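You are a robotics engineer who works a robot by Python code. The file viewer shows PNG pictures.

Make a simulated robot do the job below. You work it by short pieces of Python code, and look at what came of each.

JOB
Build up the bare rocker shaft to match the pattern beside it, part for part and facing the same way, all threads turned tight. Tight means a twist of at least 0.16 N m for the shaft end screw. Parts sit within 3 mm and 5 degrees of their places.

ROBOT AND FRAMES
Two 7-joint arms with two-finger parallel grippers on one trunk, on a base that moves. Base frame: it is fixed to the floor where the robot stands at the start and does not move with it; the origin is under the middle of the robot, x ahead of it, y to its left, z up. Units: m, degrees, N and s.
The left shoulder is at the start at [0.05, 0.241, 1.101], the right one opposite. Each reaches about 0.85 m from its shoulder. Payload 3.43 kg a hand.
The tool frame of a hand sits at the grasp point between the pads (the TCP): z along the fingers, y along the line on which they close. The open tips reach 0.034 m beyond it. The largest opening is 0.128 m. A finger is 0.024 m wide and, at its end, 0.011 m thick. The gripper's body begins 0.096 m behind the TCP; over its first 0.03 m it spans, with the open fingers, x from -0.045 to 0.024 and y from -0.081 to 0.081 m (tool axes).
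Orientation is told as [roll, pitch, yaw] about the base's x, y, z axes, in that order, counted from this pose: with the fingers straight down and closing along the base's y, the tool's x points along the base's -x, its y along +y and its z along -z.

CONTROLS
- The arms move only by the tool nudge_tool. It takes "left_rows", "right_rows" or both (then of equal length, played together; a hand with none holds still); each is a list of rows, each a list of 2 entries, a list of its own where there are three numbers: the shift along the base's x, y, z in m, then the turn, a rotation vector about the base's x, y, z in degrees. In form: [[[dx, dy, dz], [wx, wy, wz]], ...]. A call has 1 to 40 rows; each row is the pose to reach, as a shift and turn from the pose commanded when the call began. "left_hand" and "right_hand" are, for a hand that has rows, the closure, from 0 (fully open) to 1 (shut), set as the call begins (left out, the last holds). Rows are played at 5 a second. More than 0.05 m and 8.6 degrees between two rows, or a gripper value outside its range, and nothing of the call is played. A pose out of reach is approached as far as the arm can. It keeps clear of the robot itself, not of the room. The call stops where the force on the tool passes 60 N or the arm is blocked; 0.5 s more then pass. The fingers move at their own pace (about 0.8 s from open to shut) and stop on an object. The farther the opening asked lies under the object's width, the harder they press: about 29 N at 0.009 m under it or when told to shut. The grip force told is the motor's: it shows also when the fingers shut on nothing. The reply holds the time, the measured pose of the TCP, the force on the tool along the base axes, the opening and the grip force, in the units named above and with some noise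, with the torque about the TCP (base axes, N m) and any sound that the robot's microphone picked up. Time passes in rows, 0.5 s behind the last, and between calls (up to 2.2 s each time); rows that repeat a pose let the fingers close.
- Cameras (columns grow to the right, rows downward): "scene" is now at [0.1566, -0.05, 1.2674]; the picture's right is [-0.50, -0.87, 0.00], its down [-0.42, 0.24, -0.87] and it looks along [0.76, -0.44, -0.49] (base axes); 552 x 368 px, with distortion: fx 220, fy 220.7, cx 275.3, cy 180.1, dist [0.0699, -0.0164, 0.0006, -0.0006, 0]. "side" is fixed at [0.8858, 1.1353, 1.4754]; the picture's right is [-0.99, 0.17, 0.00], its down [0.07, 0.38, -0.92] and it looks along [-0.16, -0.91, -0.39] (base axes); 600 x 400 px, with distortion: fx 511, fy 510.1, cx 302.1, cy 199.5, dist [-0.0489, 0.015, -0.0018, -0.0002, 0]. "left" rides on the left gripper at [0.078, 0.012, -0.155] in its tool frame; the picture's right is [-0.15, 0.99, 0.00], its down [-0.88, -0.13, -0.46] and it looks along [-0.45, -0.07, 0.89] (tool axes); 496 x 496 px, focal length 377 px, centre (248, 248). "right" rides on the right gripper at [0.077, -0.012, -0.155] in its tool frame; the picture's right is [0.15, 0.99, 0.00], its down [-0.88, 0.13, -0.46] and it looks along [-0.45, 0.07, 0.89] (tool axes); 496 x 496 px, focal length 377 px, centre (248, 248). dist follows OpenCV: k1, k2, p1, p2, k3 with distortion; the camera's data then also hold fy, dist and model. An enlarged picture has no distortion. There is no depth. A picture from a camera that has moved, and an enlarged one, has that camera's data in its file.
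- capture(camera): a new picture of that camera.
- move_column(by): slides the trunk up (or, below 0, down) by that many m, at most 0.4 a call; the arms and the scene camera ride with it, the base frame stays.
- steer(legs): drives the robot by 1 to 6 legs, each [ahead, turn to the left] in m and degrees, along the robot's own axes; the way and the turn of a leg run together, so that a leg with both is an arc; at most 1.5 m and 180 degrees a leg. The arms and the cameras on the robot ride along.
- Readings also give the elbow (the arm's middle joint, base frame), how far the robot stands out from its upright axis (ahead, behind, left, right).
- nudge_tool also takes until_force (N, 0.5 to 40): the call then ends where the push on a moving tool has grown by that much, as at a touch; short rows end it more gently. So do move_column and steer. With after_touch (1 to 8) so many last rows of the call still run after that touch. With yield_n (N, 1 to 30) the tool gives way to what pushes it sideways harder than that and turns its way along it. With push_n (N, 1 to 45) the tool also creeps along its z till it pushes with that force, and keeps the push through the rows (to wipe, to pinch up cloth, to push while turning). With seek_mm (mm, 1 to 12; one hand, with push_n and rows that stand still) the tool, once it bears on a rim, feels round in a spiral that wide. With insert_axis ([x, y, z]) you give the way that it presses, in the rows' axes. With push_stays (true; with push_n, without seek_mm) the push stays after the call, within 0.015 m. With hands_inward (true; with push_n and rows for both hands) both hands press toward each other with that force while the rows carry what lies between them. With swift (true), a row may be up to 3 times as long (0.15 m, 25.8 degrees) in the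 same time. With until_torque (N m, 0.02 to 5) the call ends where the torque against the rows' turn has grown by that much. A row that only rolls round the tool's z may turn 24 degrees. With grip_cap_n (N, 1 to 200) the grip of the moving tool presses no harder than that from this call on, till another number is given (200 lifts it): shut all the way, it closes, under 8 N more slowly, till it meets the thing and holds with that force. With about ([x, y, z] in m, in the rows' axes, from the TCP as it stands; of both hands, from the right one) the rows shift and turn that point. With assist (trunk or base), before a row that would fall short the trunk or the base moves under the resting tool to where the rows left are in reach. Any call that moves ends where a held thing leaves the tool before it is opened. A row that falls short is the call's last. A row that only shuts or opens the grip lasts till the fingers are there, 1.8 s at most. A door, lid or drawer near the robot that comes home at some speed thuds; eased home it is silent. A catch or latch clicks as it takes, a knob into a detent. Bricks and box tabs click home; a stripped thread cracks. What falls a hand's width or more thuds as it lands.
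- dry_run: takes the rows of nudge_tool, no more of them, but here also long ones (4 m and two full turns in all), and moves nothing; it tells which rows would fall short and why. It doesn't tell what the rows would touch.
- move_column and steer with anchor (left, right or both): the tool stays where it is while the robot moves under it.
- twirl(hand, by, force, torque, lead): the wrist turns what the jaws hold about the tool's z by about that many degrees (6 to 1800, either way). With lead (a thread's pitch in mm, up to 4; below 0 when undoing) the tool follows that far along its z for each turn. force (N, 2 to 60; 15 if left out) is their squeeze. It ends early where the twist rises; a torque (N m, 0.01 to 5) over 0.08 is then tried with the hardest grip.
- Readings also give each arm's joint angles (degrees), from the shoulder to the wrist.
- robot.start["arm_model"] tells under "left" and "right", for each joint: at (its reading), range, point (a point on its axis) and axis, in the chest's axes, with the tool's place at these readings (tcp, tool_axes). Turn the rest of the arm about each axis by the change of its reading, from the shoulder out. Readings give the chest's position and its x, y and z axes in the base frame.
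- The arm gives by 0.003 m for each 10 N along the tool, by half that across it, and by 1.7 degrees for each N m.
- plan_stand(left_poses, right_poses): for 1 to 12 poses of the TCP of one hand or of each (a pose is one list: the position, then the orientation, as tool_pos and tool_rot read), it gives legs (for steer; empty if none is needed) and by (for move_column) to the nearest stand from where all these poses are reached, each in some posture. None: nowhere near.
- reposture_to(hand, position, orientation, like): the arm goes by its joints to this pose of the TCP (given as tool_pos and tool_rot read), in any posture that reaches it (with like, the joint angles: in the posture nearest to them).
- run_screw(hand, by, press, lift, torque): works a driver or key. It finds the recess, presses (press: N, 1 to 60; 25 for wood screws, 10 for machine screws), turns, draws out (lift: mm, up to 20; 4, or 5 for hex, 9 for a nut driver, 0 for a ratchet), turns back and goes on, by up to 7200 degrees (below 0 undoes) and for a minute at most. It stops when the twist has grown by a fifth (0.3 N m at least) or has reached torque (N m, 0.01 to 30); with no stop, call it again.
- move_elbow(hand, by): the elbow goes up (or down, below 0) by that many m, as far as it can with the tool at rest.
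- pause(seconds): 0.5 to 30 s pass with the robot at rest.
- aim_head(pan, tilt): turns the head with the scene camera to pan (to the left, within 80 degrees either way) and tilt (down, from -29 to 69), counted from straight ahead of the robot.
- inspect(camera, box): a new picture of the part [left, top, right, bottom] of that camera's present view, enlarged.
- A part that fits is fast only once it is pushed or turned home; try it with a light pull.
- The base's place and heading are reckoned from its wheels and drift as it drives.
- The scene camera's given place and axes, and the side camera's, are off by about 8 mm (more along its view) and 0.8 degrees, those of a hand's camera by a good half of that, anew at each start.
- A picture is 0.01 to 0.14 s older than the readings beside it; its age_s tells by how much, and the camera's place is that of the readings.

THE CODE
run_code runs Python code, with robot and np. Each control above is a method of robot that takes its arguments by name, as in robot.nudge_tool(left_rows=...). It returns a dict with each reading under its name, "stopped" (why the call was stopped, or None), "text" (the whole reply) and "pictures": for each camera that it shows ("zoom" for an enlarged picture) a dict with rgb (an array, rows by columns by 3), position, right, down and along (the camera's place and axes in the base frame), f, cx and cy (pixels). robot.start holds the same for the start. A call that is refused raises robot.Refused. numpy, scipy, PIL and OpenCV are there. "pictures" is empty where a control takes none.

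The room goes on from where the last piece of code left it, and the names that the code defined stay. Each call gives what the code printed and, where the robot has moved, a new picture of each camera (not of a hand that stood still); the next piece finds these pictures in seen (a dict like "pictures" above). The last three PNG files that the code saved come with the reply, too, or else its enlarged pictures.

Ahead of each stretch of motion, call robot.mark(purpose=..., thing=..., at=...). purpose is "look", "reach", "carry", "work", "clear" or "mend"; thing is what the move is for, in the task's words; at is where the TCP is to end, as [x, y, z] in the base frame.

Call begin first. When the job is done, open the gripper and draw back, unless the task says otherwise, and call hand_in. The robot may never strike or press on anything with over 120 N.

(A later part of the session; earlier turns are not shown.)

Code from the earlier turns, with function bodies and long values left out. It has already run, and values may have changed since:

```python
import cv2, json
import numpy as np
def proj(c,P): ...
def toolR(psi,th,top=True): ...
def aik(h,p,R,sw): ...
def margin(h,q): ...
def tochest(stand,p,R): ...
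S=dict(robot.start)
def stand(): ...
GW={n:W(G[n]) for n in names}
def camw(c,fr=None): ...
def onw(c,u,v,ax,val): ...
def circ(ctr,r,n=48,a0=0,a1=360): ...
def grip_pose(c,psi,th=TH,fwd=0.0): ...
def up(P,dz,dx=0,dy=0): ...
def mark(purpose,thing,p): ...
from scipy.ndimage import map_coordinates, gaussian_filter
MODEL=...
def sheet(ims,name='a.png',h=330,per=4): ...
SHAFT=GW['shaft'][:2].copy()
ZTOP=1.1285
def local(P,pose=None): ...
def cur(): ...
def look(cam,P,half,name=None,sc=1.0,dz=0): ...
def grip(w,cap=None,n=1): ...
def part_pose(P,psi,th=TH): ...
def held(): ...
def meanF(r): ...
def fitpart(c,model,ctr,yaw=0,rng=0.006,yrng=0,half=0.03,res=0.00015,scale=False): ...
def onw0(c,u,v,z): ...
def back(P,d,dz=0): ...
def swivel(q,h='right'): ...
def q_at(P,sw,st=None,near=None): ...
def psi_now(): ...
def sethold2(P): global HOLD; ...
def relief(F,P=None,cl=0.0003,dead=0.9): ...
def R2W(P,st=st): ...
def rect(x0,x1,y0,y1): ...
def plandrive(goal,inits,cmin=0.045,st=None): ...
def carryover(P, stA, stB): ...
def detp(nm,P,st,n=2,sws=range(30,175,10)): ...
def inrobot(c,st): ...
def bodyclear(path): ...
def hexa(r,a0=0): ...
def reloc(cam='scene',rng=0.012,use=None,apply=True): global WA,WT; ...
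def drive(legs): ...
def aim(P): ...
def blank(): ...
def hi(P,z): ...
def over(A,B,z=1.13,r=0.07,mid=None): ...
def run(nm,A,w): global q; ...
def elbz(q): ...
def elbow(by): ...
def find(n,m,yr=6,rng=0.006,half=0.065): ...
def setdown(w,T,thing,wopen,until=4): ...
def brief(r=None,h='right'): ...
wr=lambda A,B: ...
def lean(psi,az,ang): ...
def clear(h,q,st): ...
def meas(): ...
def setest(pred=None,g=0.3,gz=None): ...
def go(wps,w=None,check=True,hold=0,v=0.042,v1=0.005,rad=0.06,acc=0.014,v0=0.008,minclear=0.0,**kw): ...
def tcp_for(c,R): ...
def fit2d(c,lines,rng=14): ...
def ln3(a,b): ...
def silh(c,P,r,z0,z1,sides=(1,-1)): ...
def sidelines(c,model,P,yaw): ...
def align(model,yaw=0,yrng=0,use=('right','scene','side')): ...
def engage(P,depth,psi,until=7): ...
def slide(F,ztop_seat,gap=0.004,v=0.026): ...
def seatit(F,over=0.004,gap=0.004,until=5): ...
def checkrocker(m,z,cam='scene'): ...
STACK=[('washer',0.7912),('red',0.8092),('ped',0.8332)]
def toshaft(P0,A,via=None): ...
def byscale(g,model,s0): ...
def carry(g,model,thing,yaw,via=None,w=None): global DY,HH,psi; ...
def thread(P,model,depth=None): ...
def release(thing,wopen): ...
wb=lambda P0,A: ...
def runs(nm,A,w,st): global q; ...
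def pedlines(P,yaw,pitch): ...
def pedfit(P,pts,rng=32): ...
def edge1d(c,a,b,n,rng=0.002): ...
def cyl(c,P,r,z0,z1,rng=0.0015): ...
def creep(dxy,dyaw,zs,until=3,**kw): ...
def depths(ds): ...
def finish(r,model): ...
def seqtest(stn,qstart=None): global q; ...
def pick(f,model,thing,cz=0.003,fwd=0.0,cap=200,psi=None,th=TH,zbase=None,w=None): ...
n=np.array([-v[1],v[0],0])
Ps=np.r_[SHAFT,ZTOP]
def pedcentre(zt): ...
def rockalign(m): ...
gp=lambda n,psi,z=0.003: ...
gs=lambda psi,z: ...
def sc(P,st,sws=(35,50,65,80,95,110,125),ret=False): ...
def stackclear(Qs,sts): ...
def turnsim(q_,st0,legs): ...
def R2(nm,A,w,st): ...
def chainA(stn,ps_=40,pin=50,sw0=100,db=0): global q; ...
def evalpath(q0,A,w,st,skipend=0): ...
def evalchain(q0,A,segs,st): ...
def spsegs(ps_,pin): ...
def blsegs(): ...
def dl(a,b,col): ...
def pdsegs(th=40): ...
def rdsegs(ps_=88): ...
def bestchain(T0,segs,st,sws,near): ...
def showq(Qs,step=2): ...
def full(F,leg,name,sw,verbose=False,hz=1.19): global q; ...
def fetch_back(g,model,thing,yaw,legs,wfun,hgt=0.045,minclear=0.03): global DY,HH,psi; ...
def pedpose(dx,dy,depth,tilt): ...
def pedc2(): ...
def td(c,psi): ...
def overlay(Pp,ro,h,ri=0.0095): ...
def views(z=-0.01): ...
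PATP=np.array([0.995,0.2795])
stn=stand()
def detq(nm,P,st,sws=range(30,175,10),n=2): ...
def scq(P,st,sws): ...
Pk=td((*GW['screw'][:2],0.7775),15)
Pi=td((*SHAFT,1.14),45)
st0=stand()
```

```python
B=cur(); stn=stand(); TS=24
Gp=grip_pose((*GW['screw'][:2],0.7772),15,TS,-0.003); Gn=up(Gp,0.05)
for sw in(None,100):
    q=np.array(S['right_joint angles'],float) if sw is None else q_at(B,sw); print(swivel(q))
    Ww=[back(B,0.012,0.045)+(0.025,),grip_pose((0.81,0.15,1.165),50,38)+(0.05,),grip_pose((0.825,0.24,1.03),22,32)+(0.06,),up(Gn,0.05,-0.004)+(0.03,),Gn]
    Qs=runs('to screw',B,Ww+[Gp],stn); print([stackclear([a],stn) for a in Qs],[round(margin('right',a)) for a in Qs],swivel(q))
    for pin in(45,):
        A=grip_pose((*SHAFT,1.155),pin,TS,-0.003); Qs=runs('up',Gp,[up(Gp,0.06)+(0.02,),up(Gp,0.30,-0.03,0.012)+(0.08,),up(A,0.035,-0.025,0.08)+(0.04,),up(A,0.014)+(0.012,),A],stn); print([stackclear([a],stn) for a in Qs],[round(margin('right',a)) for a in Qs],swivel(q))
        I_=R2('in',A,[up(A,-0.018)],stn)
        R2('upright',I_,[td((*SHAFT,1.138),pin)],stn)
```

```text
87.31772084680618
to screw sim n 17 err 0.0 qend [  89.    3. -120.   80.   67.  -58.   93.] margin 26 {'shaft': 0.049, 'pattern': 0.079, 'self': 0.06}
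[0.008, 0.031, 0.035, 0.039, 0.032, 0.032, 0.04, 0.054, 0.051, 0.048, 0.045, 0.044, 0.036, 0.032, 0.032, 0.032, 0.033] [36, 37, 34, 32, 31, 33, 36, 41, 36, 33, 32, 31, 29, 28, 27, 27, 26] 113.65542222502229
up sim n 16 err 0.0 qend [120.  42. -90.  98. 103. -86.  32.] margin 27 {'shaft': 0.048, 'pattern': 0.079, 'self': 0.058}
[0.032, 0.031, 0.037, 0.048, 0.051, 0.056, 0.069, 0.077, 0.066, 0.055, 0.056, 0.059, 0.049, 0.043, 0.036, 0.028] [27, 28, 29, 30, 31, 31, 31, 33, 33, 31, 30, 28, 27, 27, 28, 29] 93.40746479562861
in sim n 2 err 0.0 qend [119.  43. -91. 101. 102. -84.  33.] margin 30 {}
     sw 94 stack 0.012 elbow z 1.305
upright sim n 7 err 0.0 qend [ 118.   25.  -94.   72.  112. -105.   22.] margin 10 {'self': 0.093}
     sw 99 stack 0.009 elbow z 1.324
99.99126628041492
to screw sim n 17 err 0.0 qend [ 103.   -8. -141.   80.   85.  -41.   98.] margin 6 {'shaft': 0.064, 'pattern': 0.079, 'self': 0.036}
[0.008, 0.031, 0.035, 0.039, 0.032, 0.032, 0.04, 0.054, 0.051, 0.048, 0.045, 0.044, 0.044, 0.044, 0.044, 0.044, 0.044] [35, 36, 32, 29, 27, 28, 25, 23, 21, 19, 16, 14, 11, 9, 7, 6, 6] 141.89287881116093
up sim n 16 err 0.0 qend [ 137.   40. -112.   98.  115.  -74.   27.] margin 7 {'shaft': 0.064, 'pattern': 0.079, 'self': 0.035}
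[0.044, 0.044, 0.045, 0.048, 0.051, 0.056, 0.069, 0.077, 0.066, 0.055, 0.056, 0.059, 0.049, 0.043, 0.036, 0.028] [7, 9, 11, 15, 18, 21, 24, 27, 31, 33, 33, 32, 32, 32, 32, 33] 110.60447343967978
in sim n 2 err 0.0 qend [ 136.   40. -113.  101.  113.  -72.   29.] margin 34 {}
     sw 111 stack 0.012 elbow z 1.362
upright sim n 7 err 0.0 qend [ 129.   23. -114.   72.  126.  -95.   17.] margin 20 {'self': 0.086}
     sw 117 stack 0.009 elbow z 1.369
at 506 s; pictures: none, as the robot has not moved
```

```python
B=release('dark collar',0.039)
mark('reach','shaft end screw',Gp[0])
Ww=[back(B,0.012,0.045)+(0.025,),grip_pose((0.81,0.15,1.165),50,38)+(0.05,),grip_pose((0.825,0.24,1.03),22,32)+(0.06,),up(Gn,0.05,-0.004)+(0.03,),Gn]
go(Ww,minclear=0.03)
def gon(r,z=0,n_=5,ph=0):
    out=[]
    for k in range(12):
        a=np.radians(15+30*k+ph); nn=np.array([np.cos(a),np.sin(a)]); t=np.array([-nn[1],nn[0]])
        for s in np.linspace(-0.75,0.75,n_): out.append([*(r*nn+s*r*np.tan(np.radians(15))*t),*nn,z])
    return np.array(out)
MODEL['gon']=gon(0.0123)
c=look('right',GW['screw'],0.035,None,2); f=fitpart(c,'gon',GW['screw'],0,0.005,scale=True); print(f['p'],f['d'],f['s'],f['score'])
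c2=look('side',(*SHAFT,1.118),0.03,None,2); c3=look('scene',(*SHAFT,1.118),0.03,None,2); sheet([f['im'],cv2.flip(c['rgb'],-1),c3['rgb']],h=400)
```

```text
t 506.5 F [-0.1  0.1 -0.5] M [ 0.    0.02 -0.03] w 0.0387 0.1 q [111  59 -89 110 106 -64   0] Z 1.1895
sim n 16 err 0.0 qend [  95.    5. -117.   84.   71.  -62.   91.] margin 28 {'shaft': 0.048, 'pattern': 0.079, 'self': 0.064}
 t 510.2 F [ 0.1  0.6 -0.5] M [-0.02  0.    0.  ] w 0.0387 0.1 q [  94    6 -116   84   71  -63   90] Z 1.1899
  off mm [0.6 0.4 0.6] deg [ 0.  -0.   0.1]
[0.8451 0.2344 0.7875] [-1.4124 -0.0784] 1.0973386297505976 0.9612189132050425
at 510 s; pictures: scene, right, side, a.png
```

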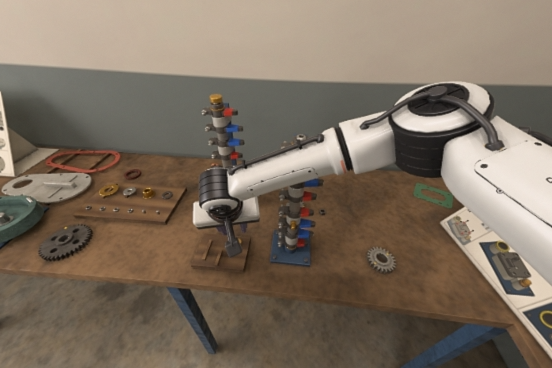

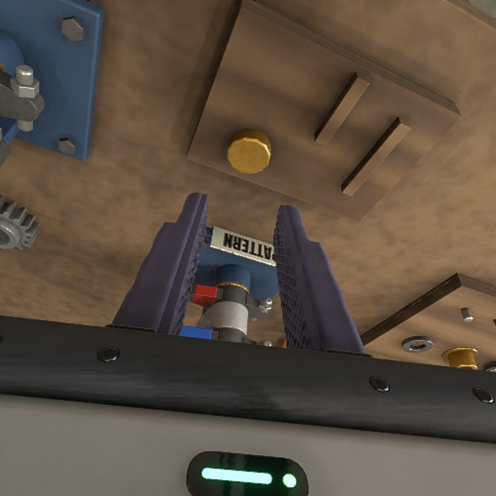

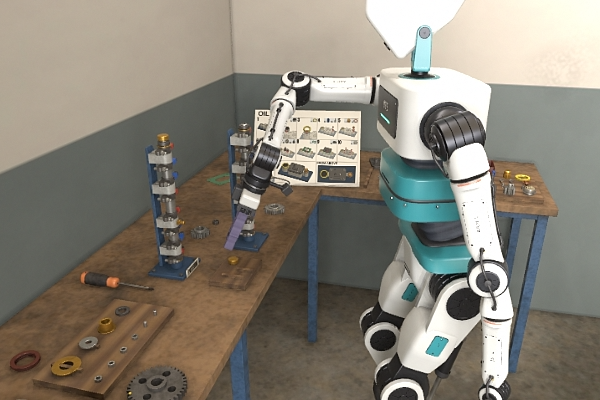

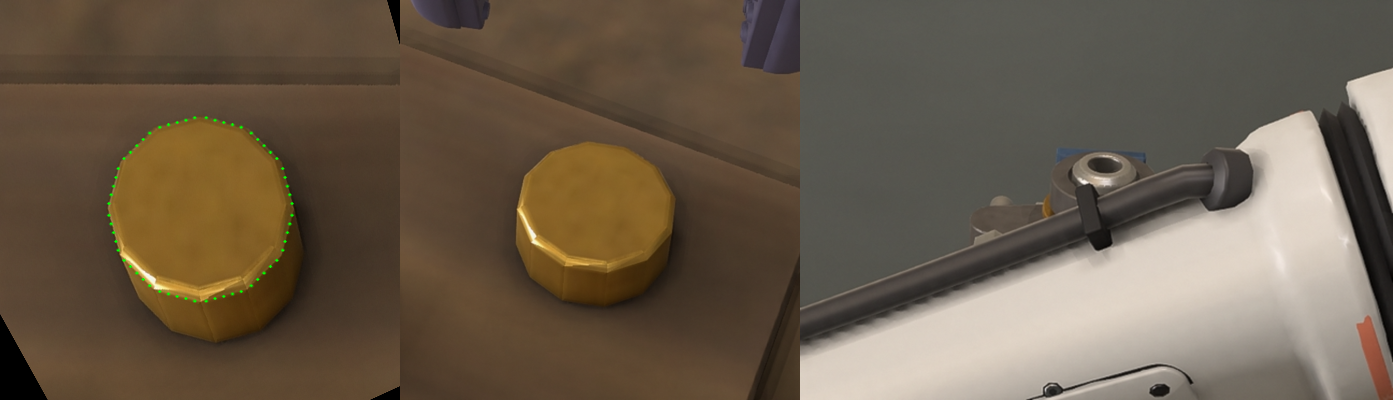

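```python
Gp=grip_pose((0.8462,0.2345,0.7774),15,TS,-0.003); P0=cur()
r=go([up(Gp,0.6*(P0[0][2]-Gp[0][2]))+(0.01,),Gp],v=0.018,v1=0.003,minclear=0.01)
assert not r['stopped'] and np.linalg.norm(S['right_contact_force'])<4
grip(0,cap=200)
MODEL['gon']=gon(0.0135)
c=look('right',GW['screw'],0.035,None,2); g=fitpart(c,'gon',np.array([0.8462,0.2345,0.7865]),0,0.003,4); print(g['p'],g['yaw'],g['score'],local(g['p']))
c2=look('side',GW['screw'],0.02,None,2); m=proj(camw(c2),GW['screw']).astype(int)
sheet([g['im'],cv2.flip(c['rgb'],-1),c2['rgb'][m[1]-150:m[1]+150,m[0]-150:m[0]+150]],h=400)
sethold2(g['p']+[0,0,0.0012])
```

```text
sim n 4 err 0.0 qend [  89.    4. -119.   80.   66.  -59.   92.] margin 27 {'shaft': 0.048, 'pattern': 0.079, 'self': 0.061}
 t 511.5 F [0.1 0.3 0.2] M [ 0.   -0.01 -0.03] w 0.0387 0.0 q [  88    4 -119   80   66  -59   92] Z 1.1901
  off mm [-0.3 -0.  -0. ] deg [ 0. -0.  0.]
 t 512.2 F [1.1 0.5 0.2] M [-0.02  0.01  0.  ] w 0.0261 29.4 q [  88    4 -119   80   66  -59   92] Z 1.1901
[0.8473 0.2349 0.7865] -2.295249557941663 0.9078675663774939 [4.6 0.  9.2]
at 512 s; pictures: scene, right, side, a.png
```

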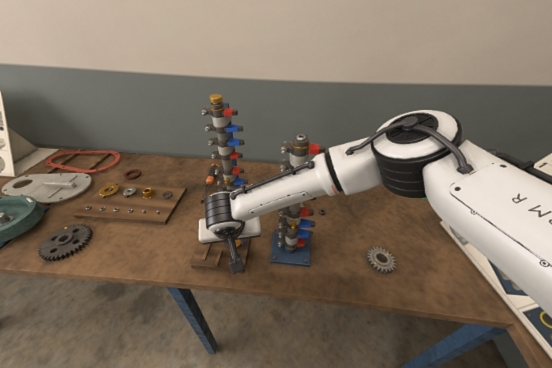

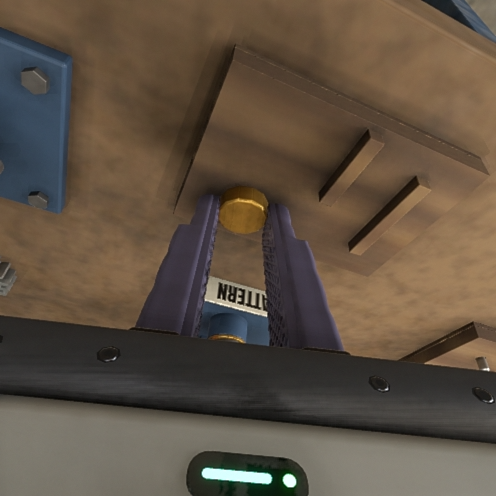

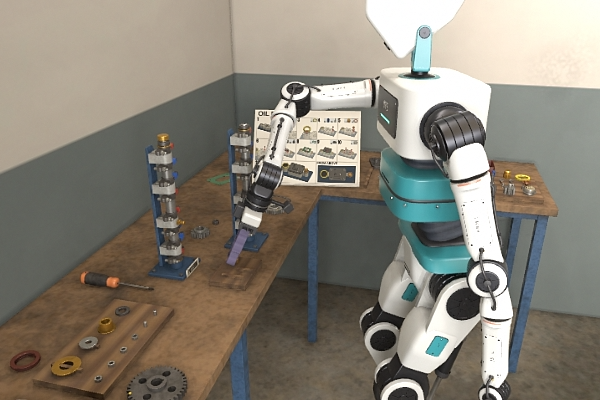

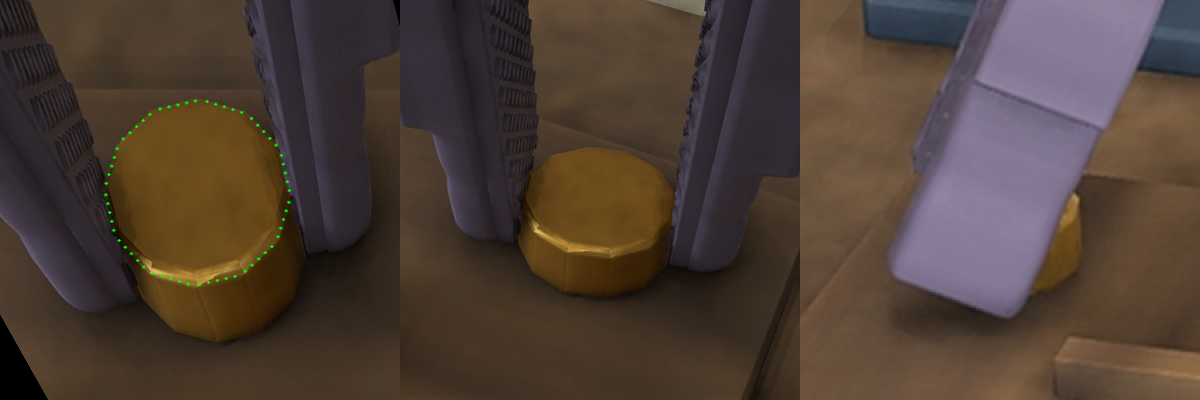

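```python
HH=0.012; psi=45; P0=cur()
A=part_pose((*SHAFT,ZTOP+HH+0.024),psi,TS)
mark('carry','shaft end screw into the rocker shaft',part_pose((*SHAFT,ZTOP+HH+0.006),psi,TS)[0])
r=go([up(P0,0.02)],v=0.005,v0=0.003,v1=0.005,until_force=10,minclear=0.02)
assert not r['stopped']
P1=cur()
go([up(P1,0.04)+(0.02,),up(P1,0.29,-0.03,0.012)+(0.08,),up(A,0.035,-0.025,0.08)+(0.04,),up(A,0.014)+(0.012,),A],minclear=0.02)
def views2(z=0.012,hs=(230,140,400)):
    ims=[]; cs=[]
    for cam,h_ in zip(('scene','side','right'),hs):
        c=look(cam,Ps+[0,0,z],0.025,None,2); m=proj(camw(c),Ps+[0,0,z]).astype(int); im=c['rgb'][max(m[1]-h_,0):m[1]+h_,max(m[0]-h_,0):m[0]+h_]; ims.append(cv2.flip(im,-1) if cam=='right' else im); cs.append(c)
    sheet(ims,'b.png',h=520); return cs
cs=views2()
```

```text
sim n 5 err 0.0 qend [  91.    5. -118.   82.   68.  -61.   92.] margin 27 {'shaft': 0.049, 'pattern': 0.08, 'self': 0.061}
 t 513.6 F [-0.8 -0.1 -0.5] M [-0.01  0.01 -0.02] w 0.0261 29.3 q [  90    5 -118   82   68  -61   92] Z 1.1901
  off mm [-0.1 -0.1 -0. ] deg [0. 0. 0.]
sim n 16 err 0.0 qend [119.  42. -88.  99. 102. -87.  32.] margin 27 {'shaft': 0.049, 'pattern': 0.08, 'self': 0.059}
 t 517.1 F [ 0.2 -0.1 -0.8] M [-0.01  0.01  0.03] w 0.0261 29.1 q [119  42 -88  98 102 -88  32] Z 1.1897
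  off mm [ 0.6 -0.1 -0.3] deg [-0.1  0.1 -0.1]
at 517 s; pictures: scene, right, side, b.png
```

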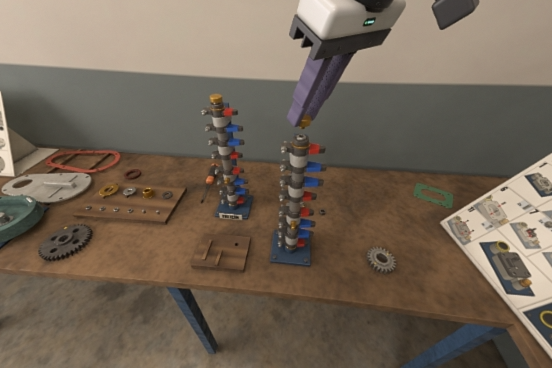

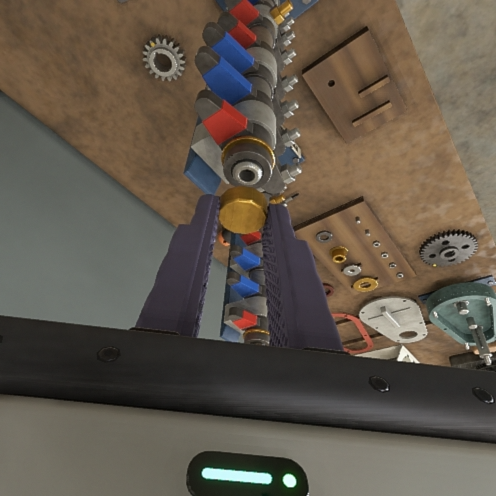

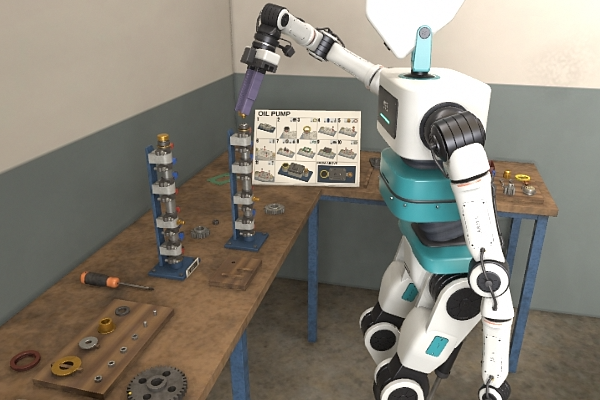

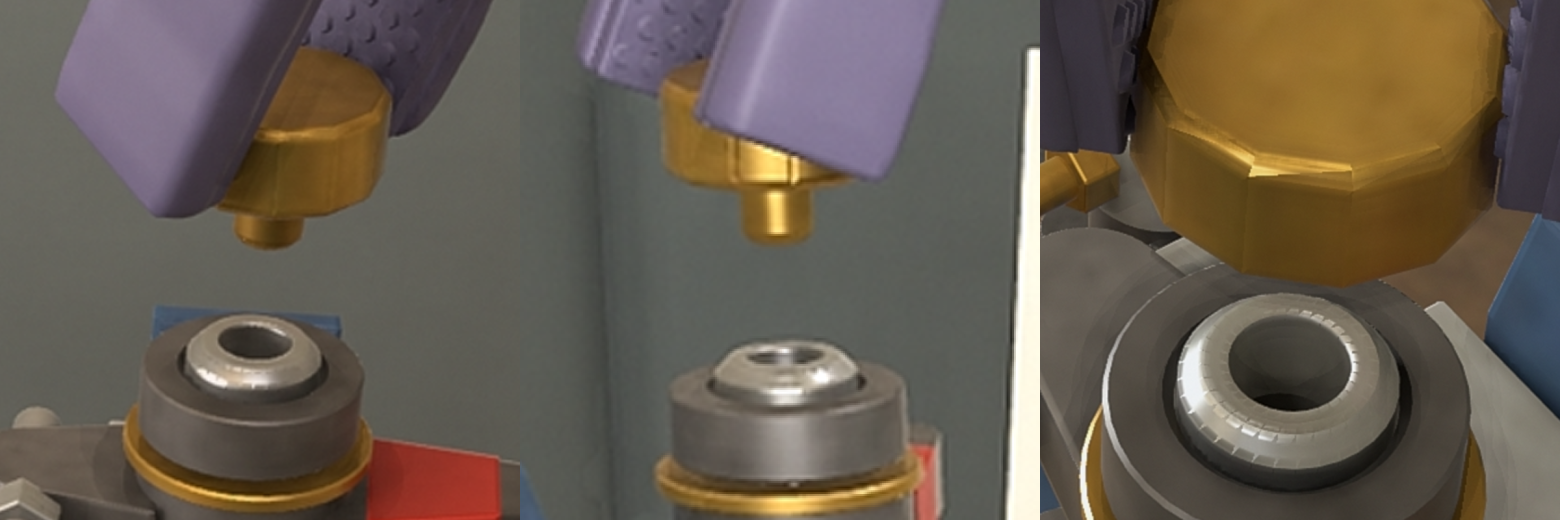

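```python
def shankoff(zs,show=True):
    A_=[];b_=[];ims=[]
    for cam in('scene','side'):
        c=look(cam,Ps+[0,0,0.008],0.02,None,2); cw=camw(c)
        a=cyl(c,np.r_[held()[:2],0],0.004,zs[0],zs[1],0.0018); v_=a[2]; off=a[0]+(held()[:2]-SHAFT)@v_*1000
        col=cyl(c,Ps,0.0149,1.1175,1.1225,0.0012)
        ds,s_,U=fit2d(c,[circ(Ps,0.0047,40)],8); h_=(onw(c,*(proj(cw,Ps)+ds),0 if cam=='scene' else 1,Ps[0 if cam=='scene' else 1])-Ps)[:2]@v_*1000
        print(cam,'shank',round(off,2),'dia',a[1],'| collar',col[0],col[1],'| hole',round(h_,2),round(s_,2),v_)
        A_.append(v_); b_.append(off-(col[0]+h_)/2)
        im=c['rgb'].copy()
        for u in U: cv2.circle(im,(int(u[0]*16),int(u[1]*16)),10,(0,255,0),-1,cv2.LINE_AA,4)
        for s in(1,-1):
            for u in proj(cw,ln3(np.r_[SHAFT+v_*(off/1000+s*0.004),zs[0]],np.r_[SHAFT+v_*(off/1000+s*0.004),zs[1]])): cv2.circle(im,(int(u[0]*16),int(u[1]*16)),8,(255,0,255),-1,cv2.LINE_AA,4)
        m=proj(cw,Ps+[0,0,0.008]).astype(int); hh=180 if cam=='scene' else 110; ims.append(im[m[1]-hh:m[1]+hh,m[0]-hh:m[0]+hh])
    d=np.linalg.solve(np.array(A_),np.array(b_)); print('shank - hole mm',d.round(2)); sheet(ims,'b.png',h=600); return d
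print(held())
zb=held()[2]-0.012
d=shankoff((zb-0.0085,zb-0.0065))
c=look('side',Ps+[0,0,0.015],0.02,None,2)
v=(SHAFT-camw(c)['position'][:2]); v/=np.linalg.norm(v); C=SHAFT+d/1000
for nm,r_,z_ in(('head bottom',0.0135,zb),('tip',0.0035,zb-0.010)):
    e=edge1d(c,np.r_[C-r_*v,z_]-0.001*n,np.r_[C-r_*v,z_]+0.001*n,np.array([0,0,1.]),0.002); print(nm,round(z_+e[0],4),round(e[1],1))
```

```text
[0.8548 0.0799 1.1641]
scene shank -0.59 dia 8.6 | collar -0.18 30.05 | hole -0.2 0.94 [0.04 1.  ]
side shank 0.31 dia 8.45 | collar -0.08 29.85 | hole -0.05 0.82 [0.94 0.35]
shank - hole mm [ 0.56 -0.42]
head bottom 1.1539 15.2
tip 1.1435 2.9
at 517 s; pictures: b.png
```

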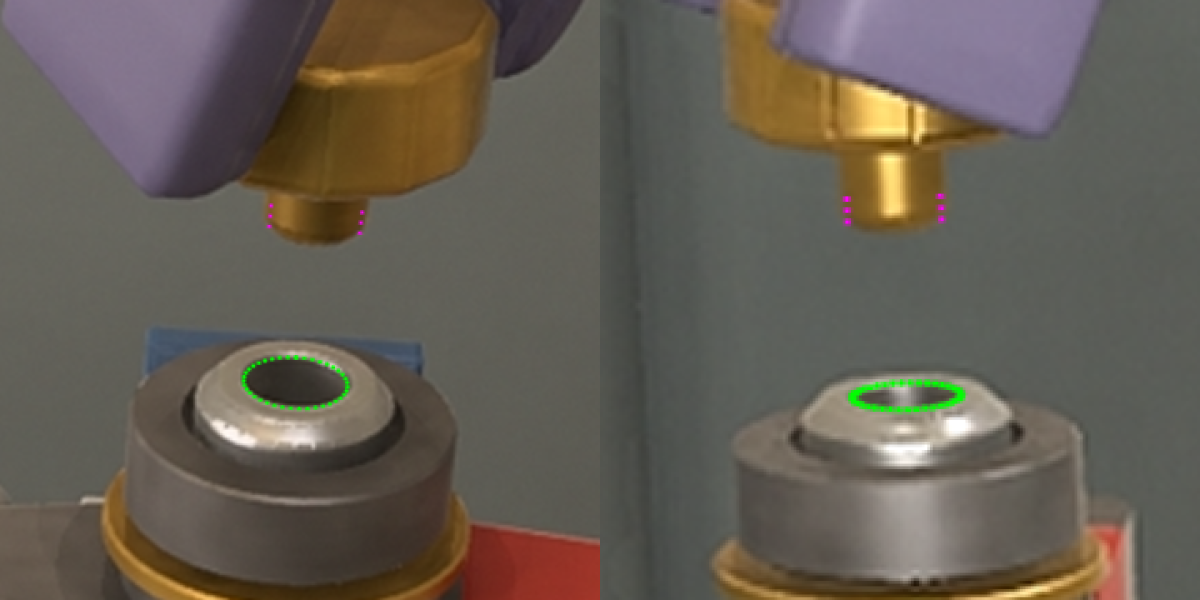

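```python
sethold2(np.r_[SHAFT+d/1000,1.1658])
tipz=lambda ts:[ZTOP+0.022-t/1000 for t in ts]
r=creep(-d/1000,0,tipz([-10,-5.5,-2.5,-0.8,0.4,1.4,2.4,3.4,4.4,5.4,6.4,7.4,8.4,9.4]),until=4)
print('tip depth',round((ZTOP+0.022-held()[2])*1000,1),[l for l in r['text'].split('\n') if 'heard' in l or 'stopped' in l])
def headz():
    c=look('side',Ps+[0,0,0.008],0.02,None,2); v=(SHAFT-camw(c)['position'][:2]); v/=np.linalg.norm(v); best=None
    a=np.r_[SHAFT-0.0136*v,0]; zz=np.arange(1.126,1.142,0.00005); im=c['rgb'].astype(float); pr=[]
    for z_ in zz:
        uv=proj(camw(c),ln3(a+[0,0,z_]+0.001*n,a+[0,0,z_]+0.004*n)); p_=[map_coordinates(im[...,k],[uv[:,1],uv[:,0]],order=1).mean() for k in range(3)]; pr.append(p_[0]-p_[2])
    g_=gaussian_filter(np.array(pr),3,order=1); return round(float(zz[np.argmax(g_)]),5)
print('head bottom',headz()); cs=views2(0.006)
```

```text
stopped: stopped in row 8 (right hand): the force on the tool changed by as much as was asked; the commanded pose now l []
 t 519.2 F [-0.1  0.2 -1.1] M [ 0.04 -0.02  0.01] w 0.0261 28.9 q [117  43 -88 101 101 -86  33] Z 1.1896
  meanF [-0.1  0.2 -1.1] part [0.8538 0.0799 1.1505] depth -10.0
tip depth -0.0 ["stopped in row 8 (right hand): the force on the tool changed by as much as was asked; the commanded pose now lies on the row's line, as far along as the tool got"]
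head bottom 1.1382
at 519 s; pictures: scene, right, side, b.png
```

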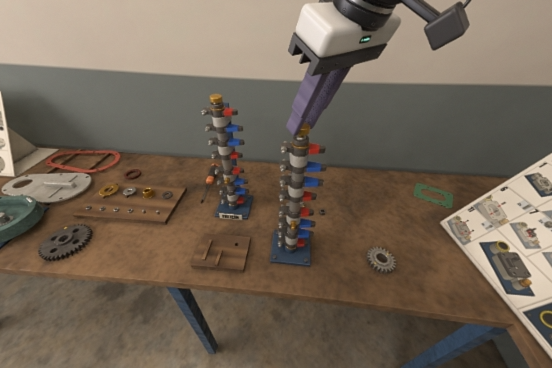

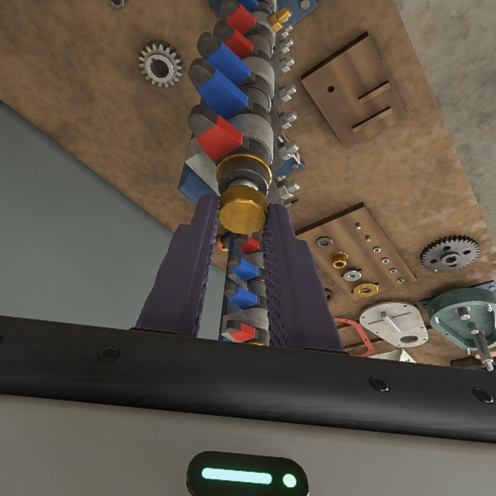

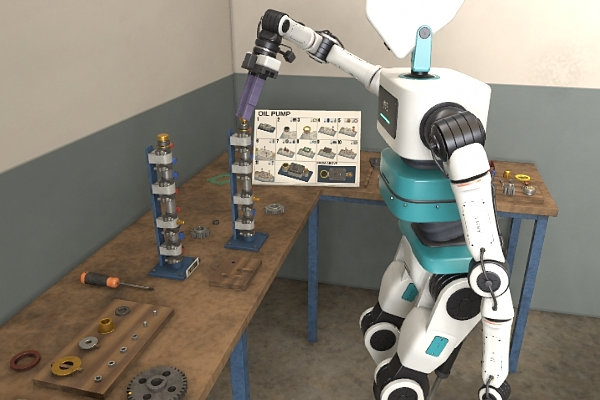

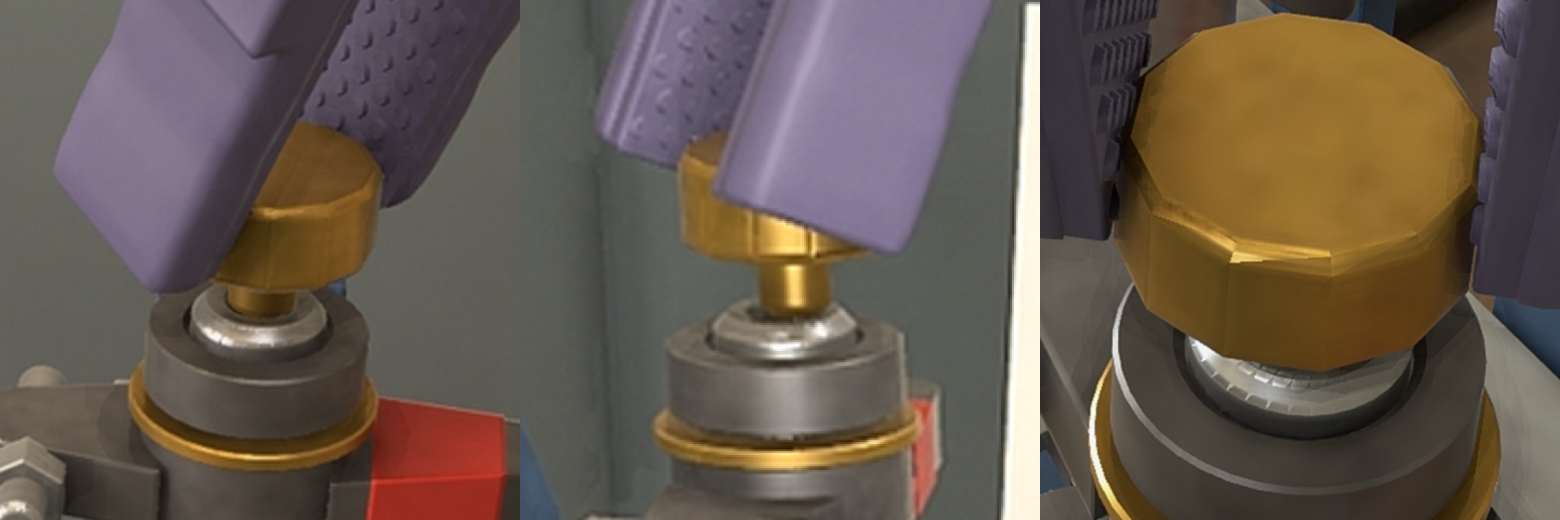

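```python
d=shankoff((1.1305,1.1325))
```

```text
scene shank 0.24 dia 10.3 | collar -0.48 29.55 | hole -0.2 0.66 [0.04 1.  ]
side shank 0.06 dia 5.9 | collar -0.05 29.9 | hole 0.21 0.81 [0.94 0.35]
shank - hole mm [-0.24  0.59]
at 519 s; pictures: b.png
```

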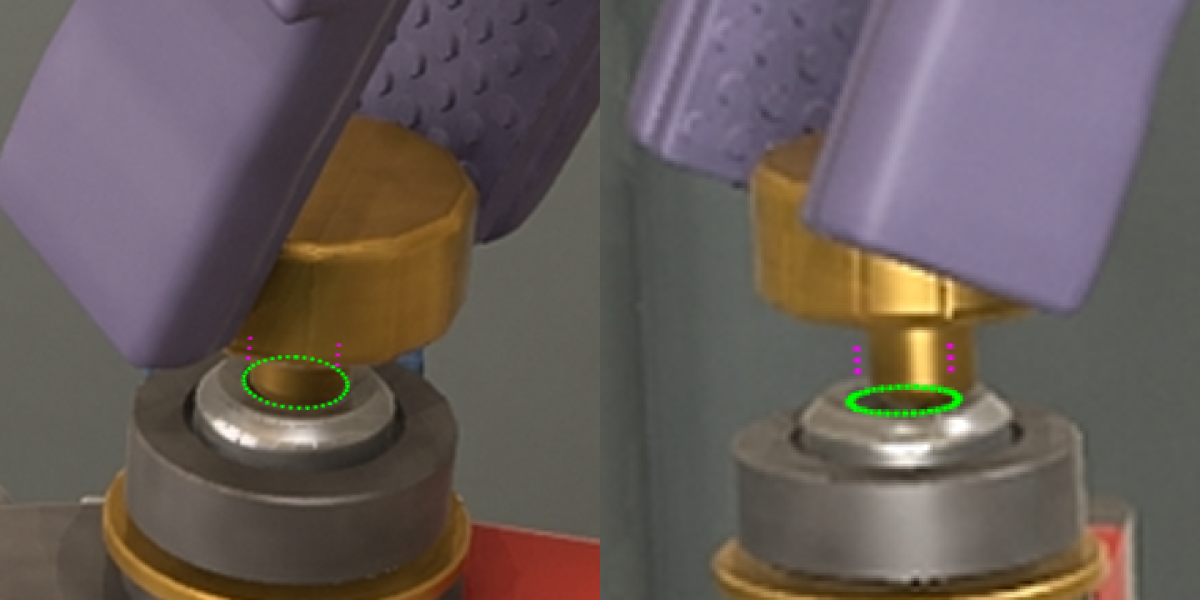

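```python
def brass(c,z0,z1,half=0.008):
    cw=camw(c); v=(SHAFT-cw['position'][:2]); v/=np.linalg.norm(v); nn=np.array([-v[1],v[0],0]); ts=np.arange(-half,half,0.00005); im=c['rgb'].astype(float); pr=[]
    for t in ts:
        uv=proj(cw,ln3(np.r_[SHAFT,z0]+t*nn,np.r_[SHAFT,z1]+t*nn)); p_=[map_coordinates(im[...,k],[uv[:,1],uv[:,0]],order=1).mean() for k in range(3)]; pr.append((p_[0]-p_[2])/(sum(p_)+1))
    pr=np.array(pr); g_=gaussian_filter(pr,2.5,order=1); lo=ts[np.argmax(g_*(ts<0))]; hi_=ts[np.argmin(g_*(ts>0))]
    return round((lo+hi_)/2*1000,2),round((hi_-lo)*1000,2),round(lo*1000,2),round(hi_*1000,2),nn[:2]
def shank2(zs_side,zs_scene):
    c=look('side',Ps+[0,0,0.008],0.02,None,2); a=brass(c,*zs_side); ca=cyl(c,Ps,0.0149,1.1175,1.1225,0.0012)
    c2=look('scene',Ps+[0,0,0.008],0.02,None,2); b=brass(c2,*zs_scene); cb=cyl(c2,Ps,0.0149,1.1175,1.1225,0.0012)
    print(a,ca,b,cb); d=np.linalg.solve(np.array([a[4],b[4]]),[a[0]-ca[0],b[0]+0.2]); print('shank - hole',d.round(2)); return d
d=shank2((1.1308,1.1328),(1.1290,1.1300))
c=look('side',Ps+[0,0,0.008],0.02,None,2); print('head',brass(c,1.139,1.142,0.018))
```

```text
(np.float64(-1.48), np.float64(8.45), np.float64(-5.7), np.float64(2.75), array([0.937 , 0.3494])) (np.float64(-0.05), np.float64(29.9), array([0.94, 0.35])) (np.float64(-0.18), np.float64(9.15), np.float64(-4.75), np.float64(4.4), array([0.0353, 0.9994])) (np.float64(-0.5), np.float64(29.6), array([0.04, 1.  ]))
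shank - hole [-1.55  0.07]
head (np.float64(5.78), np.float64(12.15), np.float64(-0.3), np.float64(11.85), array([0.937 , 0.3494]))
at 519 s; pictures: 1736_zoom.png, 1738_zoom.png, 1740_zoom.png
```

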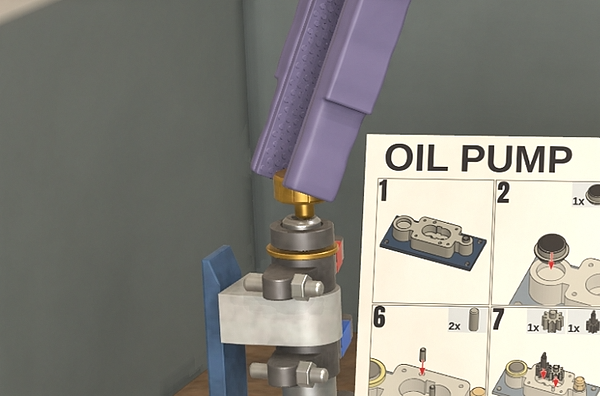

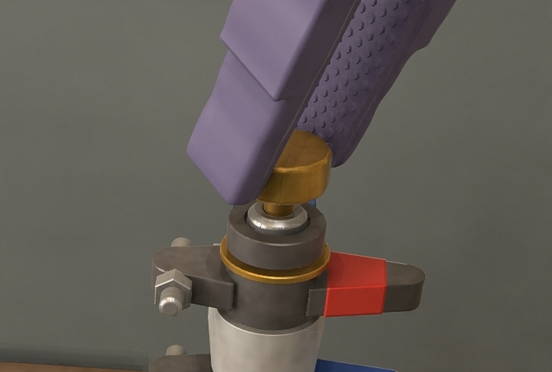

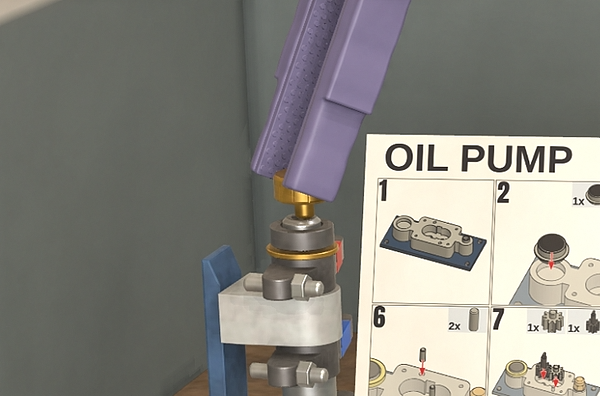

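```python
sethold2(np.r_[SHAFT+d/1000,1.1502])
r=creep(np.array([0.0014,-0.00005]),0,tipz([-0.4,-0.4,0.4,1.2,2.0,2.9,3.8,4.8,5.8,6.8,7.8,8.8,9.6]),until=4)
print('tip depth',round((ZTOP+0.022-held()[2])*1000,1),[l for l in r['text'].split('\n') if 'heard' in l or 'stopped' in l])
print('head bottom',headz()); cs=views2(0.006)
```

```text
stopped: stopped in row 9 (right hand): the force on the tool changed by as much as was asked; the commanded pose now l []
 t 521.6 F [-0.4  0.6  0.4] M [ 0.05 -0.02  0.02] w 0.0261 28.8 q [117  43 -88 101 100 -86  33] Z 1.1896
  meanF [-0.4  0.6  0.4] part [0.8538 0.0801 1.1478] depth -7.3
tip depth 2.7 ["stopped in row 9 (right hand): the force on the tool changed by as much as was asked; the commanded pose now lies on the row's line, as far along as the tool got"]
head bottom 1.1305
at 522 s; pictures: scene, side, b.png
```

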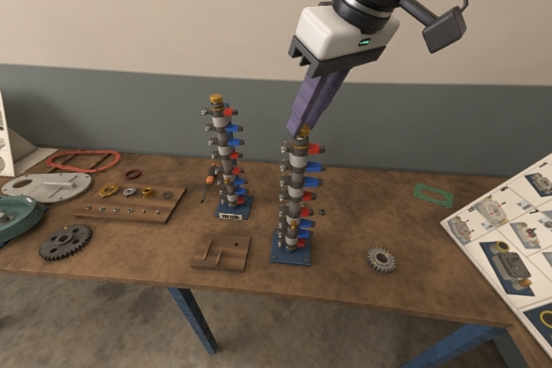

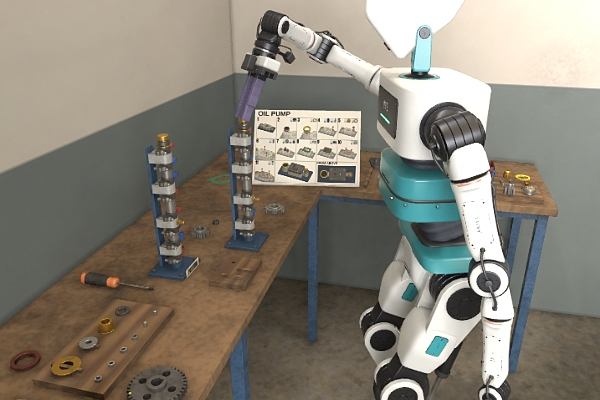

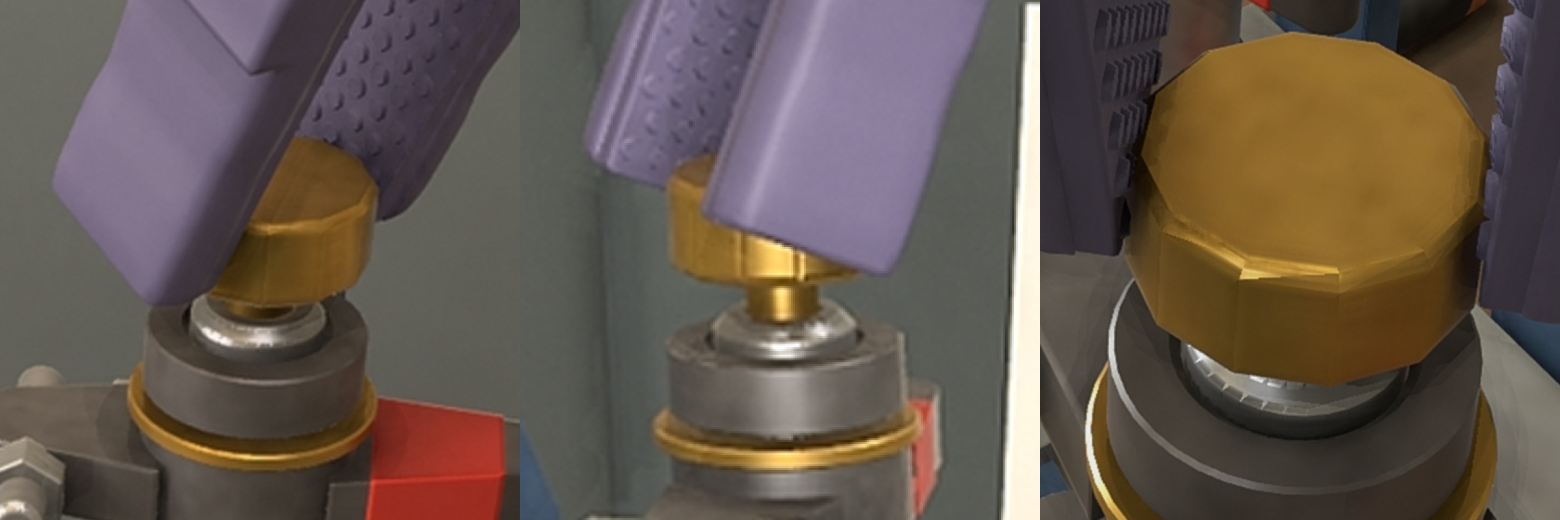

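```python
def headz(cam='side',t0=0.0055,t1=0.0085,zr=(1.1275,1.140),C=None):
    C=SHAFT if C is None else C
    c=look(cam,np.r_[C,1.135],0.02,None,2); v=(C-camw(c)['position'][:2]); v/=np.linalg.norm(v); nn=np.array([-v[1],v[0]]); out=[]
    im=c['rgb'].astype(float); zz=np.arange(*zr,0.00005)
    for s in(1,-1):
        ts=s*np.linspace(t0,t1,12); XY=C+ts[:,None]*nn-np.sqrt(0.0137**2-ts**2)[:,None]*v; pr=[]
        for z_ in zz:
            uv=proj(camw(c),np.c_[XY,np.full(12,z_)]); p_=[map_coordinates(im[...,k],[uv[:,1],uv[:,0]],order=1).mean() for k in range(3)]; pr.append((p_[0]-p_[2])/(sum(p_)+1))
        g_=gaussian_filter(np.array(pr),3,order=1); out.append((round(float(zz[np.argmax(g_)]),5),round(float(g_.max()*100),1)))
    return out
print('before',headz(),'pattern',headz(C=PATP))
mark('work','shaft end screw',td((*SHAFT,1.137),45)[0])
grip(0.034)
print('after',headz()); d=shank2((1.1303,1.1315),(1.1288,1.1293)); cs=views2(0.006)
```

```text
before [(1.13475, 1.5), (1.1354, 1.2)] pattern [(1.12825, 1.7), (1.1284, 1.7)]
 t 522.3 F [ 0.4 -0.1  0.6] M [-0.01  0.02 -0.02] w 0.0343 0.1 q [117  43 -88 101 100 -86  33] Z 1.1897
after [(1.13475, 1.4), (1.13535, 1.3)]
(np.float64(0.2), np.float64(8.8), np.float64(-4.2), np.float64(4.6), array([0.937 , 0.3494])) (np.float64(-0.08), np.float64(29.85), array([0.94, 0.35])) (np.float64(-0.45), np.float64(14.7), np.float64(-7.8), np.float64(6.9), array([0.0356, 0.9994])) (np.float64(-0.48), np.float64(29.55), array([0.04, 1.  ]))
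shank - hole [ 0.4  -0.26]
at 522 s; pictures: scene, right, side, b.png
```

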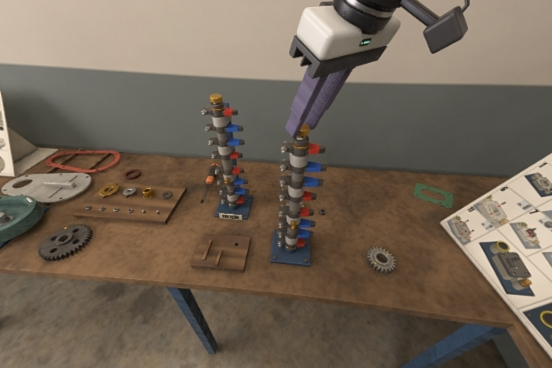

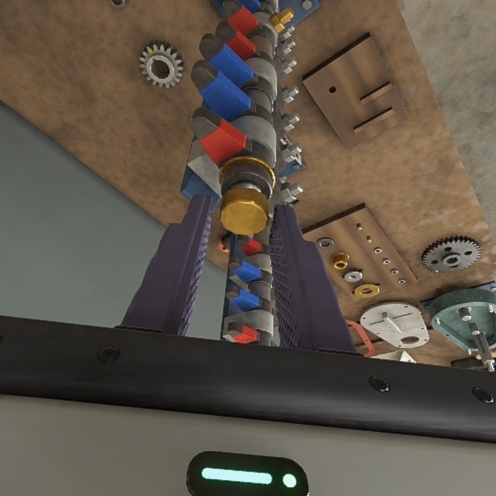

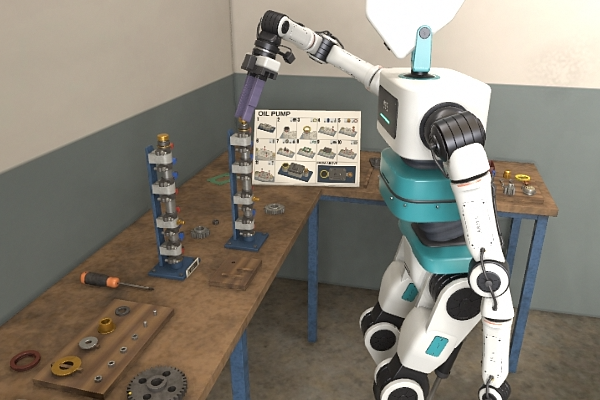

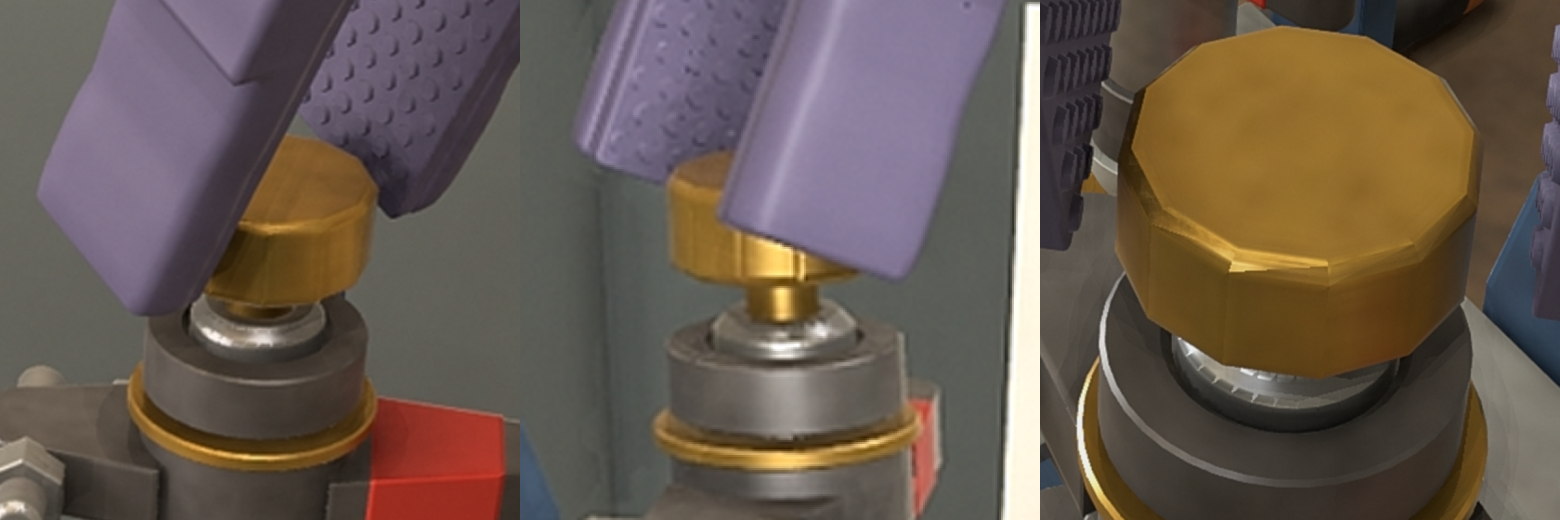

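```python
U=td((*SHAFT,1.1375),45)
P0=cur(); mid=(0.5*(P0[0]+U[0])+[0,0,0.002],toolR(45,12,False))
go([mid+(0.004,),U],w=0.046,v=0.012,v0=0.004,v1=0.004,minclear=0.02)
by=elbz(q_at(cur(),116))-elbz(S['right_joint angles']); print(by); elbow(round(float(by),3))
def intool(zt):
    c=look('right',(*SHAFT,zt),0.03,None,2); g=fitpart(c,'gon',np.r_[SHAFT,zt-0.0012],0,0.004,15); p,R=cur()
    fc=fitpart(c,'collar',np.r_[SHAFT,1.1245],0,0.004)
    print('head',((g['p'][:2]-p[:2])*1000).round(2),'yaw',round(g['yaw'],1),round(g['score'],2),'| tcp-shaft',((p[:2]-SHAFT)*1000).round(2),'z tip',round(p[2]-0.034,4),'axis',R[:,2].round(4))
    return g
g=intool(1.147); cs=views2(0.012,(260,160,420)); print(headz())
```

```text
sim n 12 err 0.0 qend [ 117.   25.  -92.   73.  111. -106.   23.] margin 9 {'self': 0.094}
 t 525.1 F [-0.3 -0.2  0.6] M [ 0.03  0.02 -0.02] w 0.046 0.0 q [ 116   25  -91   73  110 -106   23] Z 1.1897
  off mm [ 0.2 -0.3  0.1] deg [-0. -0. -0.]
0.04997526136030417
 t 526.1 F [ 0.4 -0.9  0. ] M [-0.01 -0.03 -0.01] w 0.046 0.0 q [ 129   23 -113   73  125  -96   17] Z 1.1892
  swivel 116
head [0.43 0.42] yaw -2.9 0.94 | tcp-shaft [ 0.11 -0.51] z tip 1.1376 axis [ 0.0014 -0.0016 -1.    ]
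[(1.13475, 1.5), (1.12965, 0.0)]
at 526 s; pictures: scene, right, side, b.png
```

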